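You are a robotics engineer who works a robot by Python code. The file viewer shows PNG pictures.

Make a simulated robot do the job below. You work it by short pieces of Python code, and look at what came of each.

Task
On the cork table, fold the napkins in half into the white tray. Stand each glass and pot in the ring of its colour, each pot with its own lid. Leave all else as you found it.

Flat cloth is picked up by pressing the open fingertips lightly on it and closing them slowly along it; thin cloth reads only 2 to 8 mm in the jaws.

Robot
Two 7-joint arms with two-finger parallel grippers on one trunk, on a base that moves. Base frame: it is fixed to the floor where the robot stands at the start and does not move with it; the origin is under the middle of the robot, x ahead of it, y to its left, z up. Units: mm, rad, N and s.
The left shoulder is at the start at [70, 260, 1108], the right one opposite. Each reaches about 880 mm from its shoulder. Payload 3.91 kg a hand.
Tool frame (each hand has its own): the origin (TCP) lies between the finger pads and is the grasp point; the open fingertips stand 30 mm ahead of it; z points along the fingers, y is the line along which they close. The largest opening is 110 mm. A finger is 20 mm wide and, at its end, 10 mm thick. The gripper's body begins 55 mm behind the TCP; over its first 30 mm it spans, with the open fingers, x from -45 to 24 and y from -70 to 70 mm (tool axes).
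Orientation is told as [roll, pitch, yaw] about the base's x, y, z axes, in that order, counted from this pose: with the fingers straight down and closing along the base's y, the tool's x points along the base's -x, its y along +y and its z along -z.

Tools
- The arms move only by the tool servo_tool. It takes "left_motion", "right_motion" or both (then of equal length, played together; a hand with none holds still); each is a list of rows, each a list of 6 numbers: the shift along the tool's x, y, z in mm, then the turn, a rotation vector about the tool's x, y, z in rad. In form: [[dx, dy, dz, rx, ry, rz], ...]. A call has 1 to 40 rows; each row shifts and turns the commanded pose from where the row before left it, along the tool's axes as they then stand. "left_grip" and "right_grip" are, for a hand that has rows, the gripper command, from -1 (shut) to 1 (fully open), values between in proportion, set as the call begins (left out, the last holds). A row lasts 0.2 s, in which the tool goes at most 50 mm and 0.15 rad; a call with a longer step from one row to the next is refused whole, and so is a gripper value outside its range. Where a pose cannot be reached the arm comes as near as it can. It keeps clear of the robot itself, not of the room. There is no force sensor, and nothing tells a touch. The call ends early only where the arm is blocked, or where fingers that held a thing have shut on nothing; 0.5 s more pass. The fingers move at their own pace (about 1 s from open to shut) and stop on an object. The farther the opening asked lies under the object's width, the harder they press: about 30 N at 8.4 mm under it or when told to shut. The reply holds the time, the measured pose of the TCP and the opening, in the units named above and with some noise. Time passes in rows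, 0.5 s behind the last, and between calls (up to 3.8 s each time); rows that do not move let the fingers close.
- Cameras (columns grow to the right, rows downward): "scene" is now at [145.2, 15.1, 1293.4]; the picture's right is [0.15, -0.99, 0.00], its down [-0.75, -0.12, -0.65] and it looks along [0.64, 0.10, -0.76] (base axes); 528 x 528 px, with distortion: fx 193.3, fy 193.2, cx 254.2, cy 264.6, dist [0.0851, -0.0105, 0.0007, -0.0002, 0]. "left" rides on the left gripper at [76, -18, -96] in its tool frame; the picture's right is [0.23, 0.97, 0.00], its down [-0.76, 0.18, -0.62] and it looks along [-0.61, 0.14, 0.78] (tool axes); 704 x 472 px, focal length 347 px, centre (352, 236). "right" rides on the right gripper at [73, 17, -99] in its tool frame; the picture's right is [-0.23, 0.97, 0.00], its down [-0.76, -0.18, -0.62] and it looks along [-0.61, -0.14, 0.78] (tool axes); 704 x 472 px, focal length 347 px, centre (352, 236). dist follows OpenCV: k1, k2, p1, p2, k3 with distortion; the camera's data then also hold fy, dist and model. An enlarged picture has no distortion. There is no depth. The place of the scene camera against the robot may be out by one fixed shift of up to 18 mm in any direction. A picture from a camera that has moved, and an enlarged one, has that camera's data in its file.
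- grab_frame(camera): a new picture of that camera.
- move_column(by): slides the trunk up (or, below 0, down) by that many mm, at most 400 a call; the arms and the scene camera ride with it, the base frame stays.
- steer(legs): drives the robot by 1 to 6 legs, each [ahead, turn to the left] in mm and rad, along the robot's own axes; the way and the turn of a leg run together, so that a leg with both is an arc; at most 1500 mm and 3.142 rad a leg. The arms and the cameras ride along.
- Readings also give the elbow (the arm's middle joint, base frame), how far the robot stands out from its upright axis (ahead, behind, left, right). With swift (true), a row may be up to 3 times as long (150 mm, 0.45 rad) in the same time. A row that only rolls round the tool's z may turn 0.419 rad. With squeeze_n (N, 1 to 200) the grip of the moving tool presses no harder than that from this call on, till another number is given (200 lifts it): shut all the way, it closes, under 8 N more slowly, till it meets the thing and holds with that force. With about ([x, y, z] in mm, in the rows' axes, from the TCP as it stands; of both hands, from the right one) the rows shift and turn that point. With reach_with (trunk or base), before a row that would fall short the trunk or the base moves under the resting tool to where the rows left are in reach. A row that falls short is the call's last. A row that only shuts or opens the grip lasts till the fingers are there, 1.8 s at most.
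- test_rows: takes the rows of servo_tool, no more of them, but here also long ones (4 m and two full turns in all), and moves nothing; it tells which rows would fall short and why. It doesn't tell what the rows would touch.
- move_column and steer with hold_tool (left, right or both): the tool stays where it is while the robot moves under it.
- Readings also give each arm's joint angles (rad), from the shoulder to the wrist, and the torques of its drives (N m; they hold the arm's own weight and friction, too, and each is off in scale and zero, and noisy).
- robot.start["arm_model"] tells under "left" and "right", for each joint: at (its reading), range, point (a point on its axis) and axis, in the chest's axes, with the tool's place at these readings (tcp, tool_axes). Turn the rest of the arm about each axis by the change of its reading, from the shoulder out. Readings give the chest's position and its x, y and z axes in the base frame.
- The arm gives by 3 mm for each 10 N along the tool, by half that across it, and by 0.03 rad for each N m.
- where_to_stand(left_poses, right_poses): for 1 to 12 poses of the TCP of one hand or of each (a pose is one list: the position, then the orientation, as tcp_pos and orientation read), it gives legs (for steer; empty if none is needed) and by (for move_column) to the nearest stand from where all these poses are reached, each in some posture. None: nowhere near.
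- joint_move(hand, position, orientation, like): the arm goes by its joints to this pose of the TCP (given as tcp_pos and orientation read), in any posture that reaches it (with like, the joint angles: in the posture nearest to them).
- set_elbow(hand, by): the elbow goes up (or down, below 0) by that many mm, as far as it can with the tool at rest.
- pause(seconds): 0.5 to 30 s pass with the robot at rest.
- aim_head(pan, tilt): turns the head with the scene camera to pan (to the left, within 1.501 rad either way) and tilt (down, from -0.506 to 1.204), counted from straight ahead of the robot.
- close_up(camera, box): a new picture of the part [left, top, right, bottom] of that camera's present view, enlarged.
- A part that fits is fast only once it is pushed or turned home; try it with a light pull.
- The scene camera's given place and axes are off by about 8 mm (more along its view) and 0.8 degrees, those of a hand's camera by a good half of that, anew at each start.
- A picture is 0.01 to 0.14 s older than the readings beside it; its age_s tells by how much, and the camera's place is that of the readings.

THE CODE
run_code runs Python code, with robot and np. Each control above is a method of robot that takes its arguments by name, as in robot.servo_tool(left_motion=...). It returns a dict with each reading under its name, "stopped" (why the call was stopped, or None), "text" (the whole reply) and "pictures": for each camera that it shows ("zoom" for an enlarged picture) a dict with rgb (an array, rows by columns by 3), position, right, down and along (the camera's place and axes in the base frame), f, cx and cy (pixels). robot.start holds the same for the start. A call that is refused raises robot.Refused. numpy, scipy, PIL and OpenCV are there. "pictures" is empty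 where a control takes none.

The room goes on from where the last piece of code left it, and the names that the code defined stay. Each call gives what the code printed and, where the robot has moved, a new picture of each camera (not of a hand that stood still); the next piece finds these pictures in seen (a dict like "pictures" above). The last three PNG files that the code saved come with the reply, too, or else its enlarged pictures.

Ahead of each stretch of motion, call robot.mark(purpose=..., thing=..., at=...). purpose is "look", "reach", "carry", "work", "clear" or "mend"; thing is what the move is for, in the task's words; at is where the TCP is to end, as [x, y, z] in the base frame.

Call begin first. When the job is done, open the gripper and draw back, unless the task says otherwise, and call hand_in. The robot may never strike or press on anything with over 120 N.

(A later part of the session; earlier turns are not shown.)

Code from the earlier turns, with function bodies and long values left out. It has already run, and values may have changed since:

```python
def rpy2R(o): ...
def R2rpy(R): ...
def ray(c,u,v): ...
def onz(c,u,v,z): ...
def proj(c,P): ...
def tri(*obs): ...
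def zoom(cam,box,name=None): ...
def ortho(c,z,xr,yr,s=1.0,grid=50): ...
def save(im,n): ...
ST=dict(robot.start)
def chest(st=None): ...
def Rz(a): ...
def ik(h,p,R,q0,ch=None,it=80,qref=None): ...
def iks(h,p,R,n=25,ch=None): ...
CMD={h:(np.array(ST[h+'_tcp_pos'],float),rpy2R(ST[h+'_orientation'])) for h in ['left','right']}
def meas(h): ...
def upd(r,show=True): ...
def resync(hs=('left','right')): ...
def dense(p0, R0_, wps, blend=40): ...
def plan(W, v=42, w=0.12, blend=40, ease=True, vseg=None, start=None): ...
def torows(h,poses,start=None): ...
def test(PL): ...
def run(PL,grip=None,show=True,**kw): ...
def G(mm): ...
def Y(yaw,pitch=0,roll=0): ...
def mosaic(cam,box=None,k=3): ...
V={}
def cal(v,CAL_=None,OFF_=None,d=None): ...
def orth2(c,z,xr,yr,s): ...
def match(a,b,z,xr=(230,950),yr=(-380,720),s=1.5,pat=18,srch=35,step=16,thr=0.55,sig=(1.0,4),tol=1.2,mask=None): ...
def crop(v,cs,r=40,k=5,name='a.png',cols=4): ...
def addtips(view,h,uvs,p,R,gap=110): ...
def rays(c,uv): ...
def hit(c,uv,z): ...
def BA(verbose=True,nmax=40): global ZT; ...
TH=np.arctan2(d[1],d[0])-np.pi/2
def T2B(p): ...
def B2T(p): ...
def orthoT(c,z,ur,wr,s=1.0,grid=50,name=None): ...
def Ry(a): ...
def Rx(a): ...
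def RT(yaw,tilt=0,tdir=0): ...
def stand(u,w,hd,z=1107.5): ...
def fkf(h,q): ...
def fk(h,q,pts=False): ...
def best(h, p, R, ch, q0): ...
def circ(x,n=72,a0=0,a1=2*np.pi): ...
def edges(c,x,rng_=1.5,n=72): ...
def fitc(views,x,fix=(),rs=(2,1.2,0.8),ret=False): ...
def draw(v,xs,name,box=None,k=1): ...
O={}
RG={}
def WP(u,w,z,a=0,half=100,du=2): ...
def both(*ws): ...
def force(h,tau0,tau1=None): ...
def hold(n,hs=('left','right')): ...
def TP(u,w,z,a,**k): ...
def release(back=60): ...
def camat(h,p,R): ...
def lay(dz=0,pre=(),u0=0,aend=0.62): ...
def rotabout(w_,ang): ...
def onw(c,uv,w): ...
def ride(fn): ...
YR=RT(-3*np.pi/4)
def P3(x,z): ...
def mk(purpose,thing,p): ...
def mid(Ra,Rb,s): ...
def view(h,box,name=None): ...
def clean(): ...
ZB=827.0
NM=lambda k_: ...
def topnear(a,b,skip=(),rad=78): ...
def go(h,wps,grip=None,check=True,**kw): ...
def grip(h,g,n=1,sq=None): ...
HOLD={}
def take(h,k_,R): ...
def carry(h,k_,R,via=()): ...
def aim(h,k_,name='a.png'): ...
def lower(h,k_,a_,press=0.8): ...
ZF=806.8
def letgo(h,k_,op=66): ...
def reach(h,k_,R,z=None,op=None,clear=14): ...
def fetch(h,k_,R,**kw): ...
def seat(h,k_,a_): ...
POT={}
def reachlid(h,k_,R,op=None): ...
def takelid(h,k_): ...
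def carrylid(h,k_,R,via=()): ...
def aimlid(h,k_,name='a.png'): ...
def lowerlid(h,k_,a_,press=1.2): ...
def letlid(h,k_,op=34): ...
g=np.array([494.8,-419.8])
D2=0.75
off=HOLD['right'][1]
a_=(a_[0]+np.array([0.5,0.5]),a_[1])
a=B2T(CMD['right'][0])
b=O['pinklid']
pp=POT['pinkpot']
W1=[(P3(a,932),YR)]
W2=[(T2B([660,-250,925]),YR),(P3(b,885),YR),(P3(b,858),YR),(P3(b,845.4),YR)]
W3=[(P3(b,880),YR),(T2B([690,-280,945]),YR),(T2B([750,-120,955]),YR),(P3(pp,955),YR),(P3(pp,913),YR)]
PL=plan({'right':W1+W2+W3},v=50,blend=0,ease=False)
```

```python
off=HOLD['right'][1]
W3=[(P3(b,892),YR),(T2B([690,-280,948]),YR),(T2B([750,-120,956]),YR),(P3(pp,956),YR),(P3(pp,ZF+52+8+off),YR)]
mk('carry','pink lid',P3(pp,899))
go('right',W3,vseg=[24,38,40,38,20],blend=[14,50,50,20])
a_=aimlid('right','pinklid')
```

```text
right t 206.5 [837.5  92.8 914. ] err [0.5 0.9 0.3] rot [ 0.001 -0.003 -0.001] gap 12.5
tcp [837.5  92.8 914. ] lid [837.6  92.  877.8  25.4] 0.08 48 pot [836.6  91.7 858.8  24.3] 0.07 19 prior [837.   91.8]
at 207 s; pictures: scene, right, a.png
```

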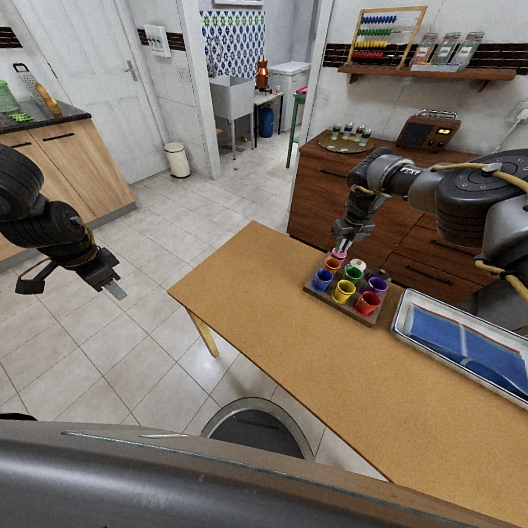

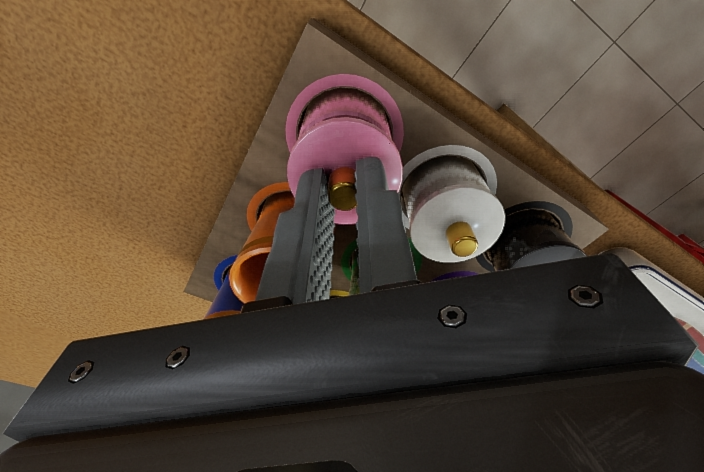

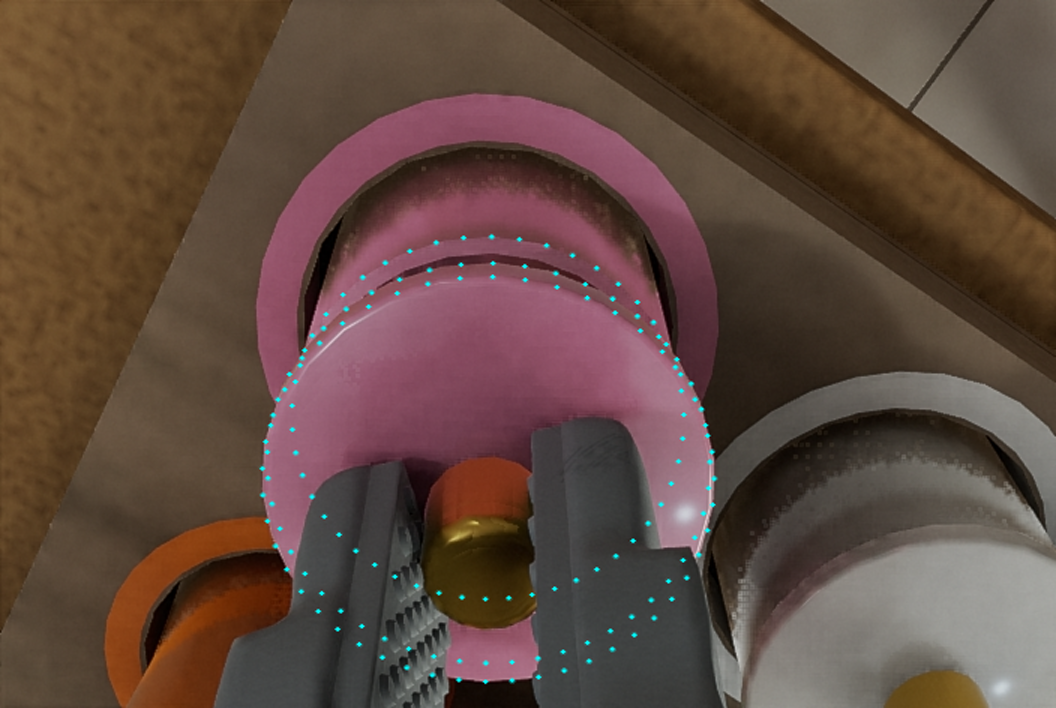

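```python
tau0,f=lowerlid('right','pinklid',a_,press=1.0)
assert abs(f-858.8)<1.5
letlid('right','pinklid')
c=view('right',[220,50,580,291],'a.png')
```

```text
right t 208.0 [835.9  92.2 898.5] err [-0.1  0.7  0.8] rot [ 0.001 -0.003 -0.001] gap 12.5
flange z 858.3 rim 858.8 force [-0.1  1.   0.2]
grip right t 208.5 33.4 [836.1  92.4 897.2]
at 209 s; pictures: scene, right, a.png
```

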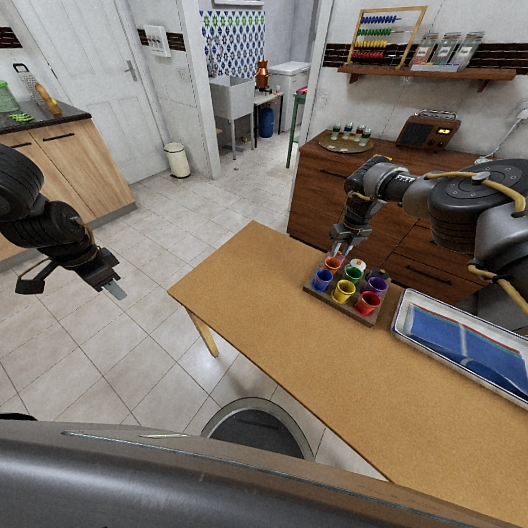

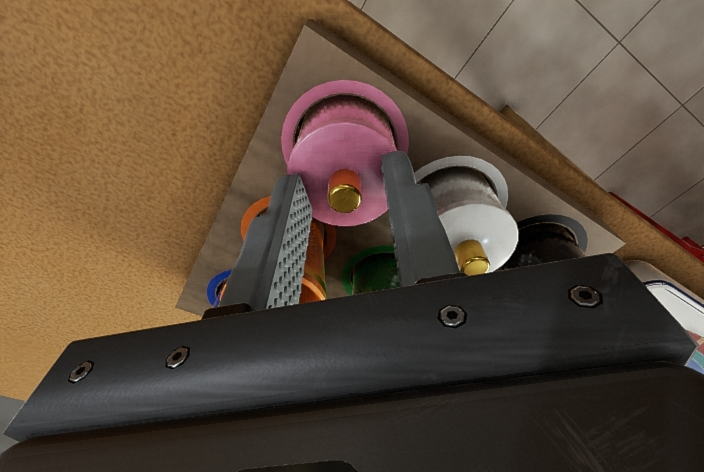

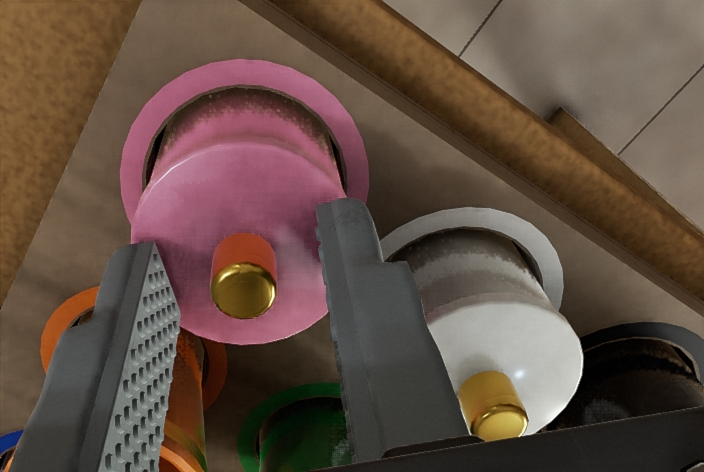

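```python
a=B2T(CMD['right'][0]); e_=T2B([640,-190,1000])
mk('clear','pink lid',e_)
go('right',[(P3(a,975),YR),(e_,YR)],vseg=[28,42],blend=30)
zb_=zoom('scene',[295,240,395,340],'a.png'); zb_['cam']='scene'
V['R8']=mosaic('right',box=[352,0,704,320],k=2); save(V['R8']['rgb'],'b.png')
V['S8']=mosaic('scene',box=[385,275,528,420],k=5); save(V['S8']['rgb'],'c.png')
```

```text
right t 211.4 [ 640.1 -188.9 1000.4] err [0.1 1.1 0.4] rot [ 0.003 -0.002 -0.001] gap 33.4
at 211 s; pictures: scene, right, a.png, b.png, c.png
```

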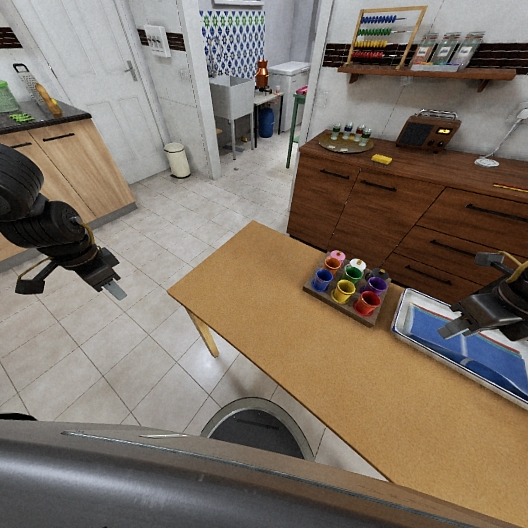

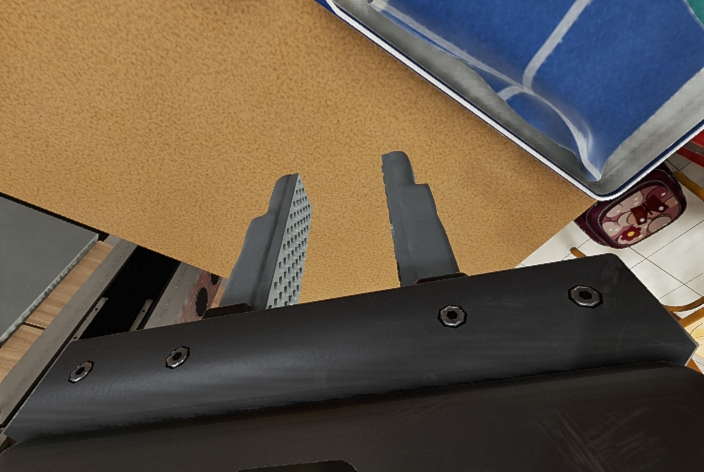

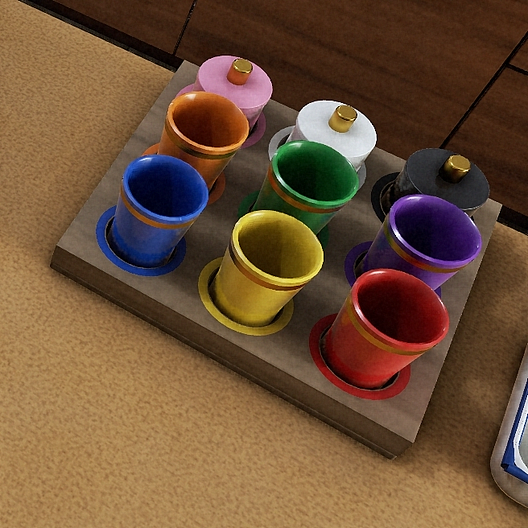

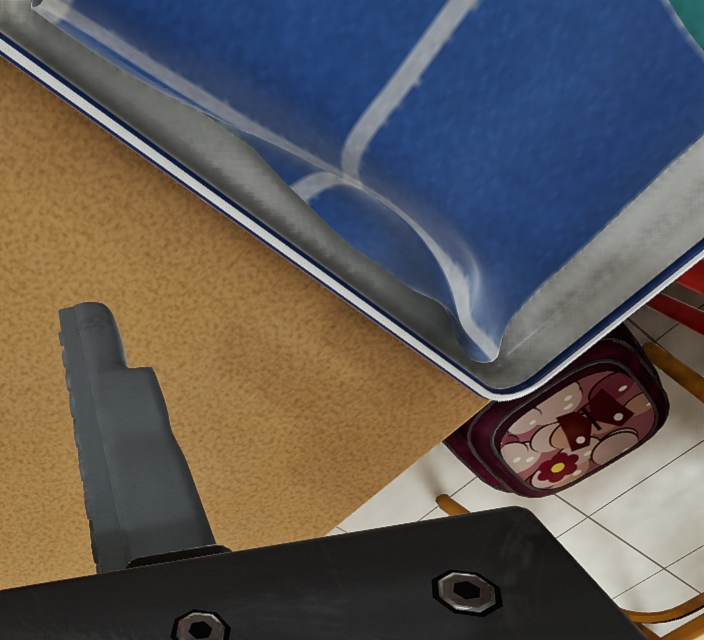

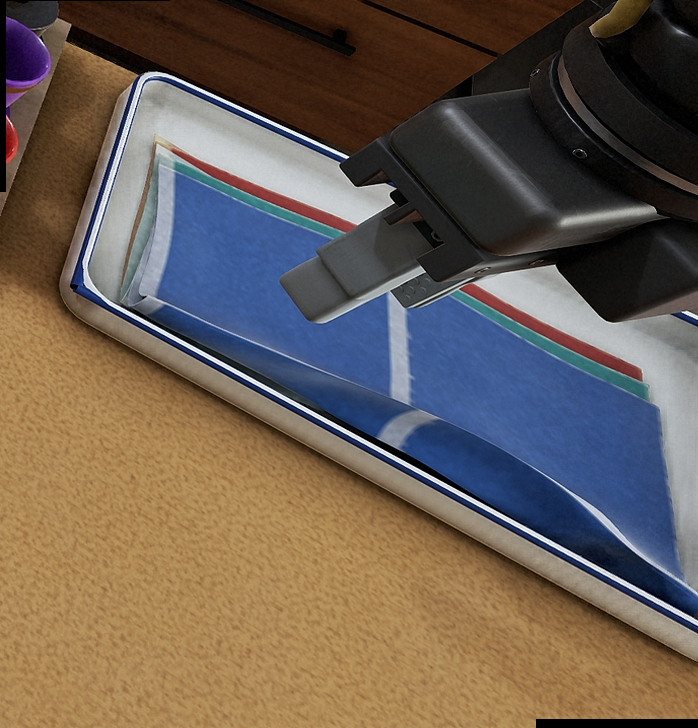

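```python
cR8,cS8=cal(V['R8']),cal(V['S8'])
print('crease mid',[x.round(1) for x in (lambda X,e:(B2T(X),e))(*tri((cR8,343,177),(cS8,415,411)))])
print('crease left end',[x.round(1) for x in (lambda X,e:(B2T(X),e))(*tri((cR8,36,6),(cS8,148,296)))])
zb_['cx']-=0.5; zb_['cy']-=0.5; cz=cal(zb_); xs=[]
for k_ in RG:
    pot='pot' in k_
    x=fitc([cz],np.r_[RG[k_][:2],ZF+(56 if pot else 78),25.4 if pot else 26],fix=(2,3),rs=(2,1,0.6),ret=True); xs.append(x[0])
    print(k_,'off ring centre',(x[0][:2]-RG[k_][:2]).round(1),round(x[1],2),x[2])
draw(cz,xs,'a.png',k=1.8)
orthoT(cR8,826,(660,800),(-470,-140),3,grid=25,name='b.png'); orthoT(cS8,826,(660,880),(-470,-130),3,grid=25,name='c.png');
```

```text
crease mid [array([ 710.6, -299.7,  832.1]), array([0.5, 0.5])]
crease left end [array([ 694.9, -174.6,  831.4]), array([0.2, 0.2])]
blue off ring centre [ 0.3 -1.3] 0.14 60
yellow off ring centre [-1.2 -1.1] 0.02 69
red off ring centre [-0.8 -0.1] 0.14 65
orange off ring centre [ 0.1 -1.4] 0.18 69
green off ring centre [-0.5 -0.3] 0.19 69
purple off ring centre [-0.6 -1.1] 0.12 64
pinkpot off ring centre [ 0.2 -0.8] 0.19 68
whitepot off ring centre [-0.2 -0.8] 0.15 67
blackpot off ring centre [ 0.1 -0.6] 0.24 68
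at 211 s; pictures: a.png, b.png, c.png
```

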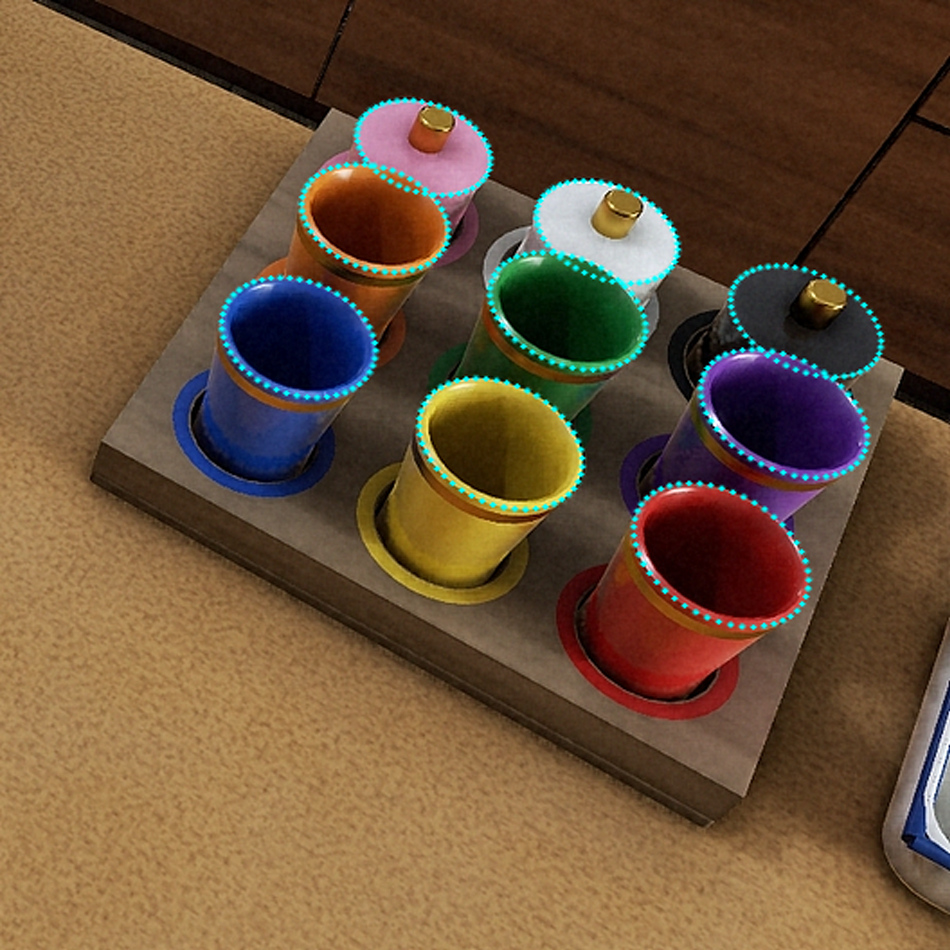

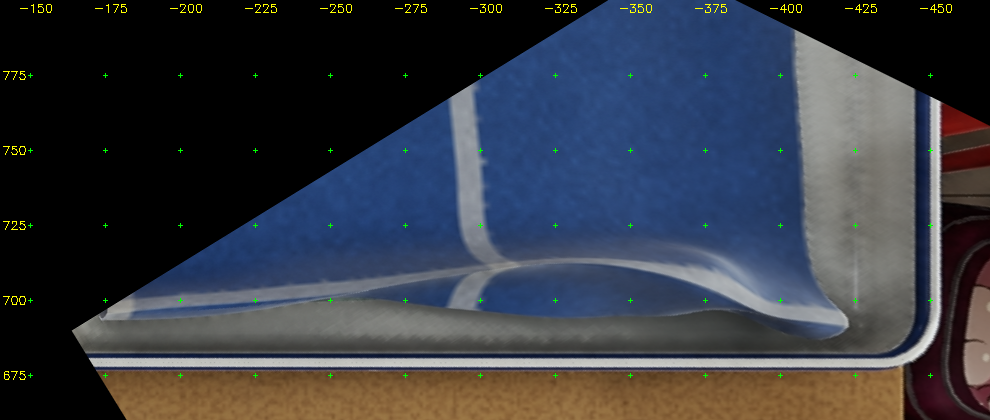

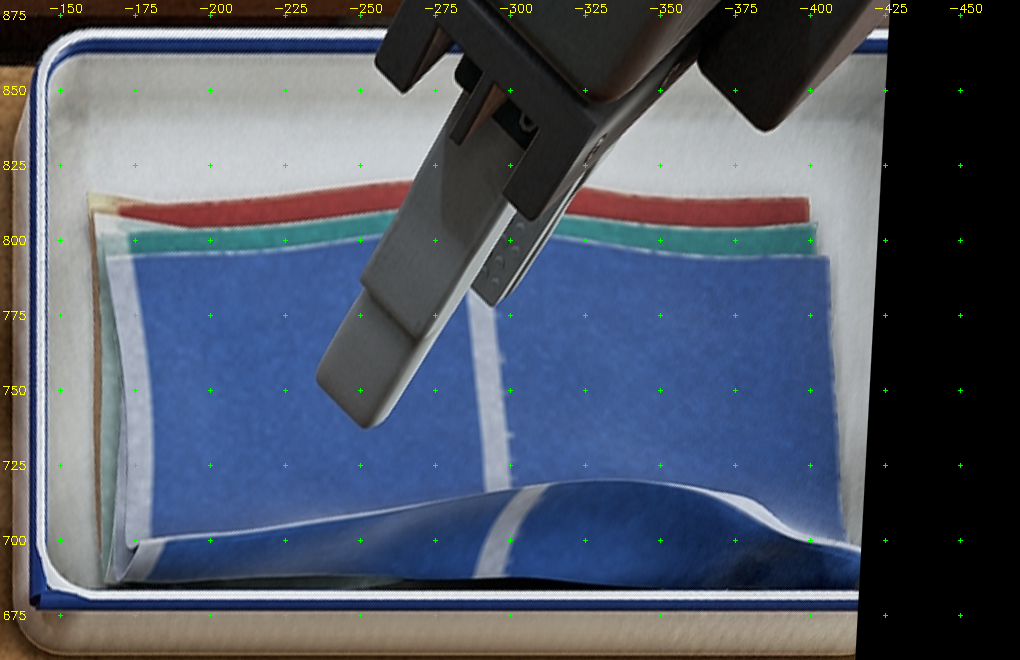

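```python
resync(['left'])
e_=T2B([600,-270,1010])
PL=plan({'right':[(e_,YR)]},v=30); r=test(PL)
if 'every row' in r['text']:
    PL['left']=[CMD['left']]*len(PL['right'])
    mk('clear','white tray',e_); run(PL,grip={'left':1,'right':1})
V['S9']=mosaic('scene',box=[290,235,528,425],k=4); save(V['S9']['rgb'],'a.png')
```

```text
every row is in reach
t 212.9 stopped: None
  left [150.9 542.9 985.3] [-0.005  0.002  0.185] gap 110.1 err [-0.7  0.3  0. ] q [ 2.08  1.14 -2.14  2.34 -1.36  0.09  2.2 ]
  right [ 643.  -135.7 1011.1] [ 0.     0.003 -2.143] gap 109.9 err [-0.7  0.7  1.1] q [ 2.57  1.27 -2.54  2.51 -1.37  0.15 -0.74]
at 213 s; pictures: scene, right, left, a.png
```

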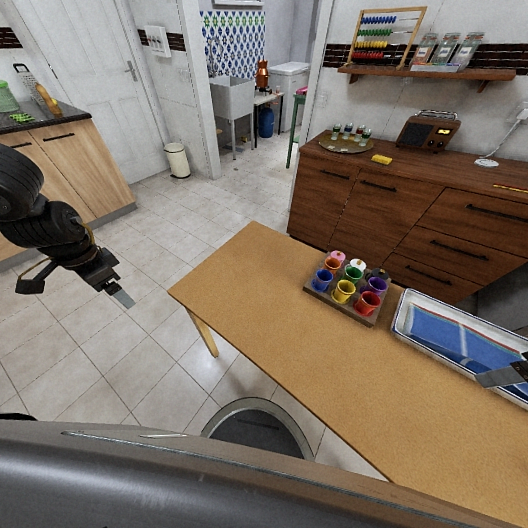

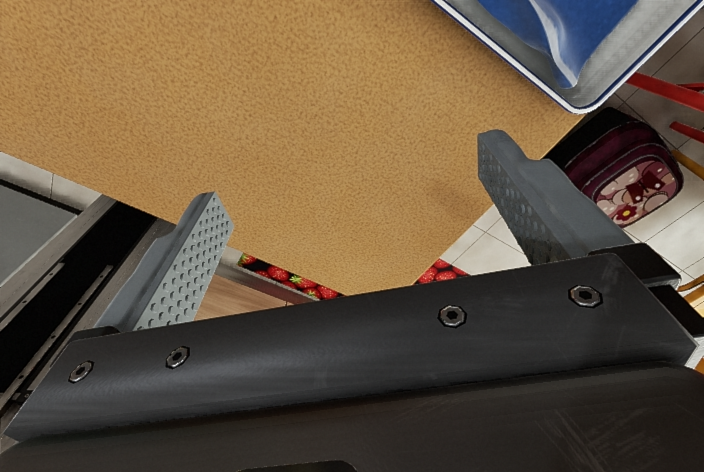

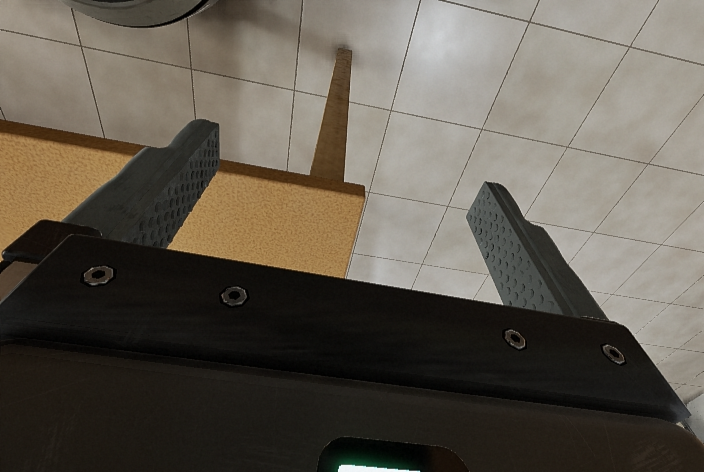

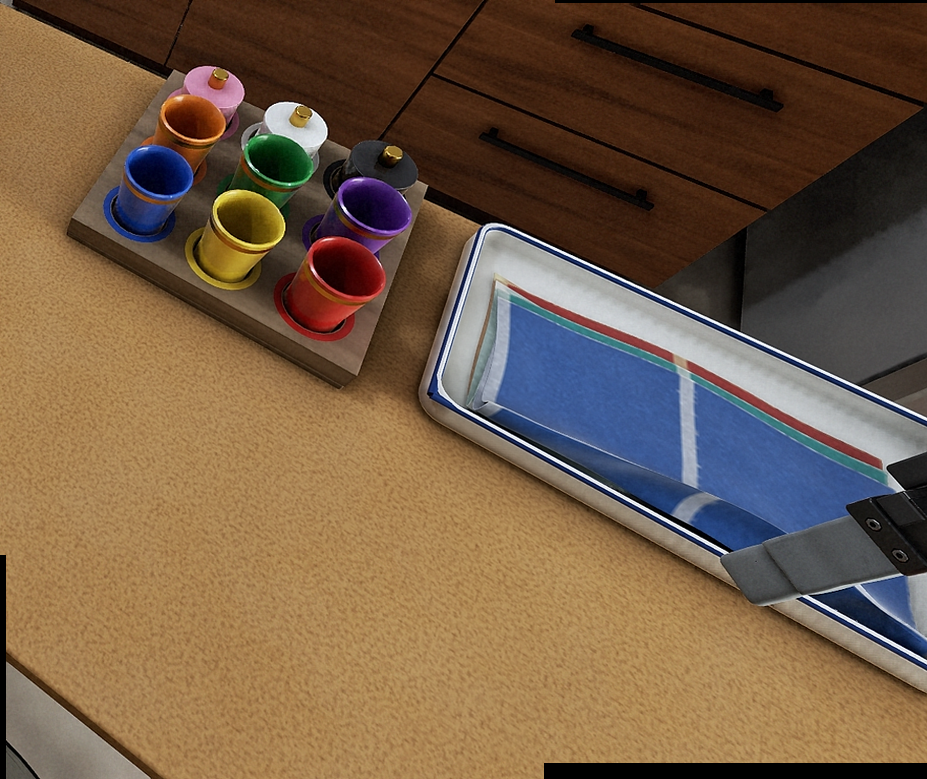

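Request:
hand_in()

```text
Handed in.
```

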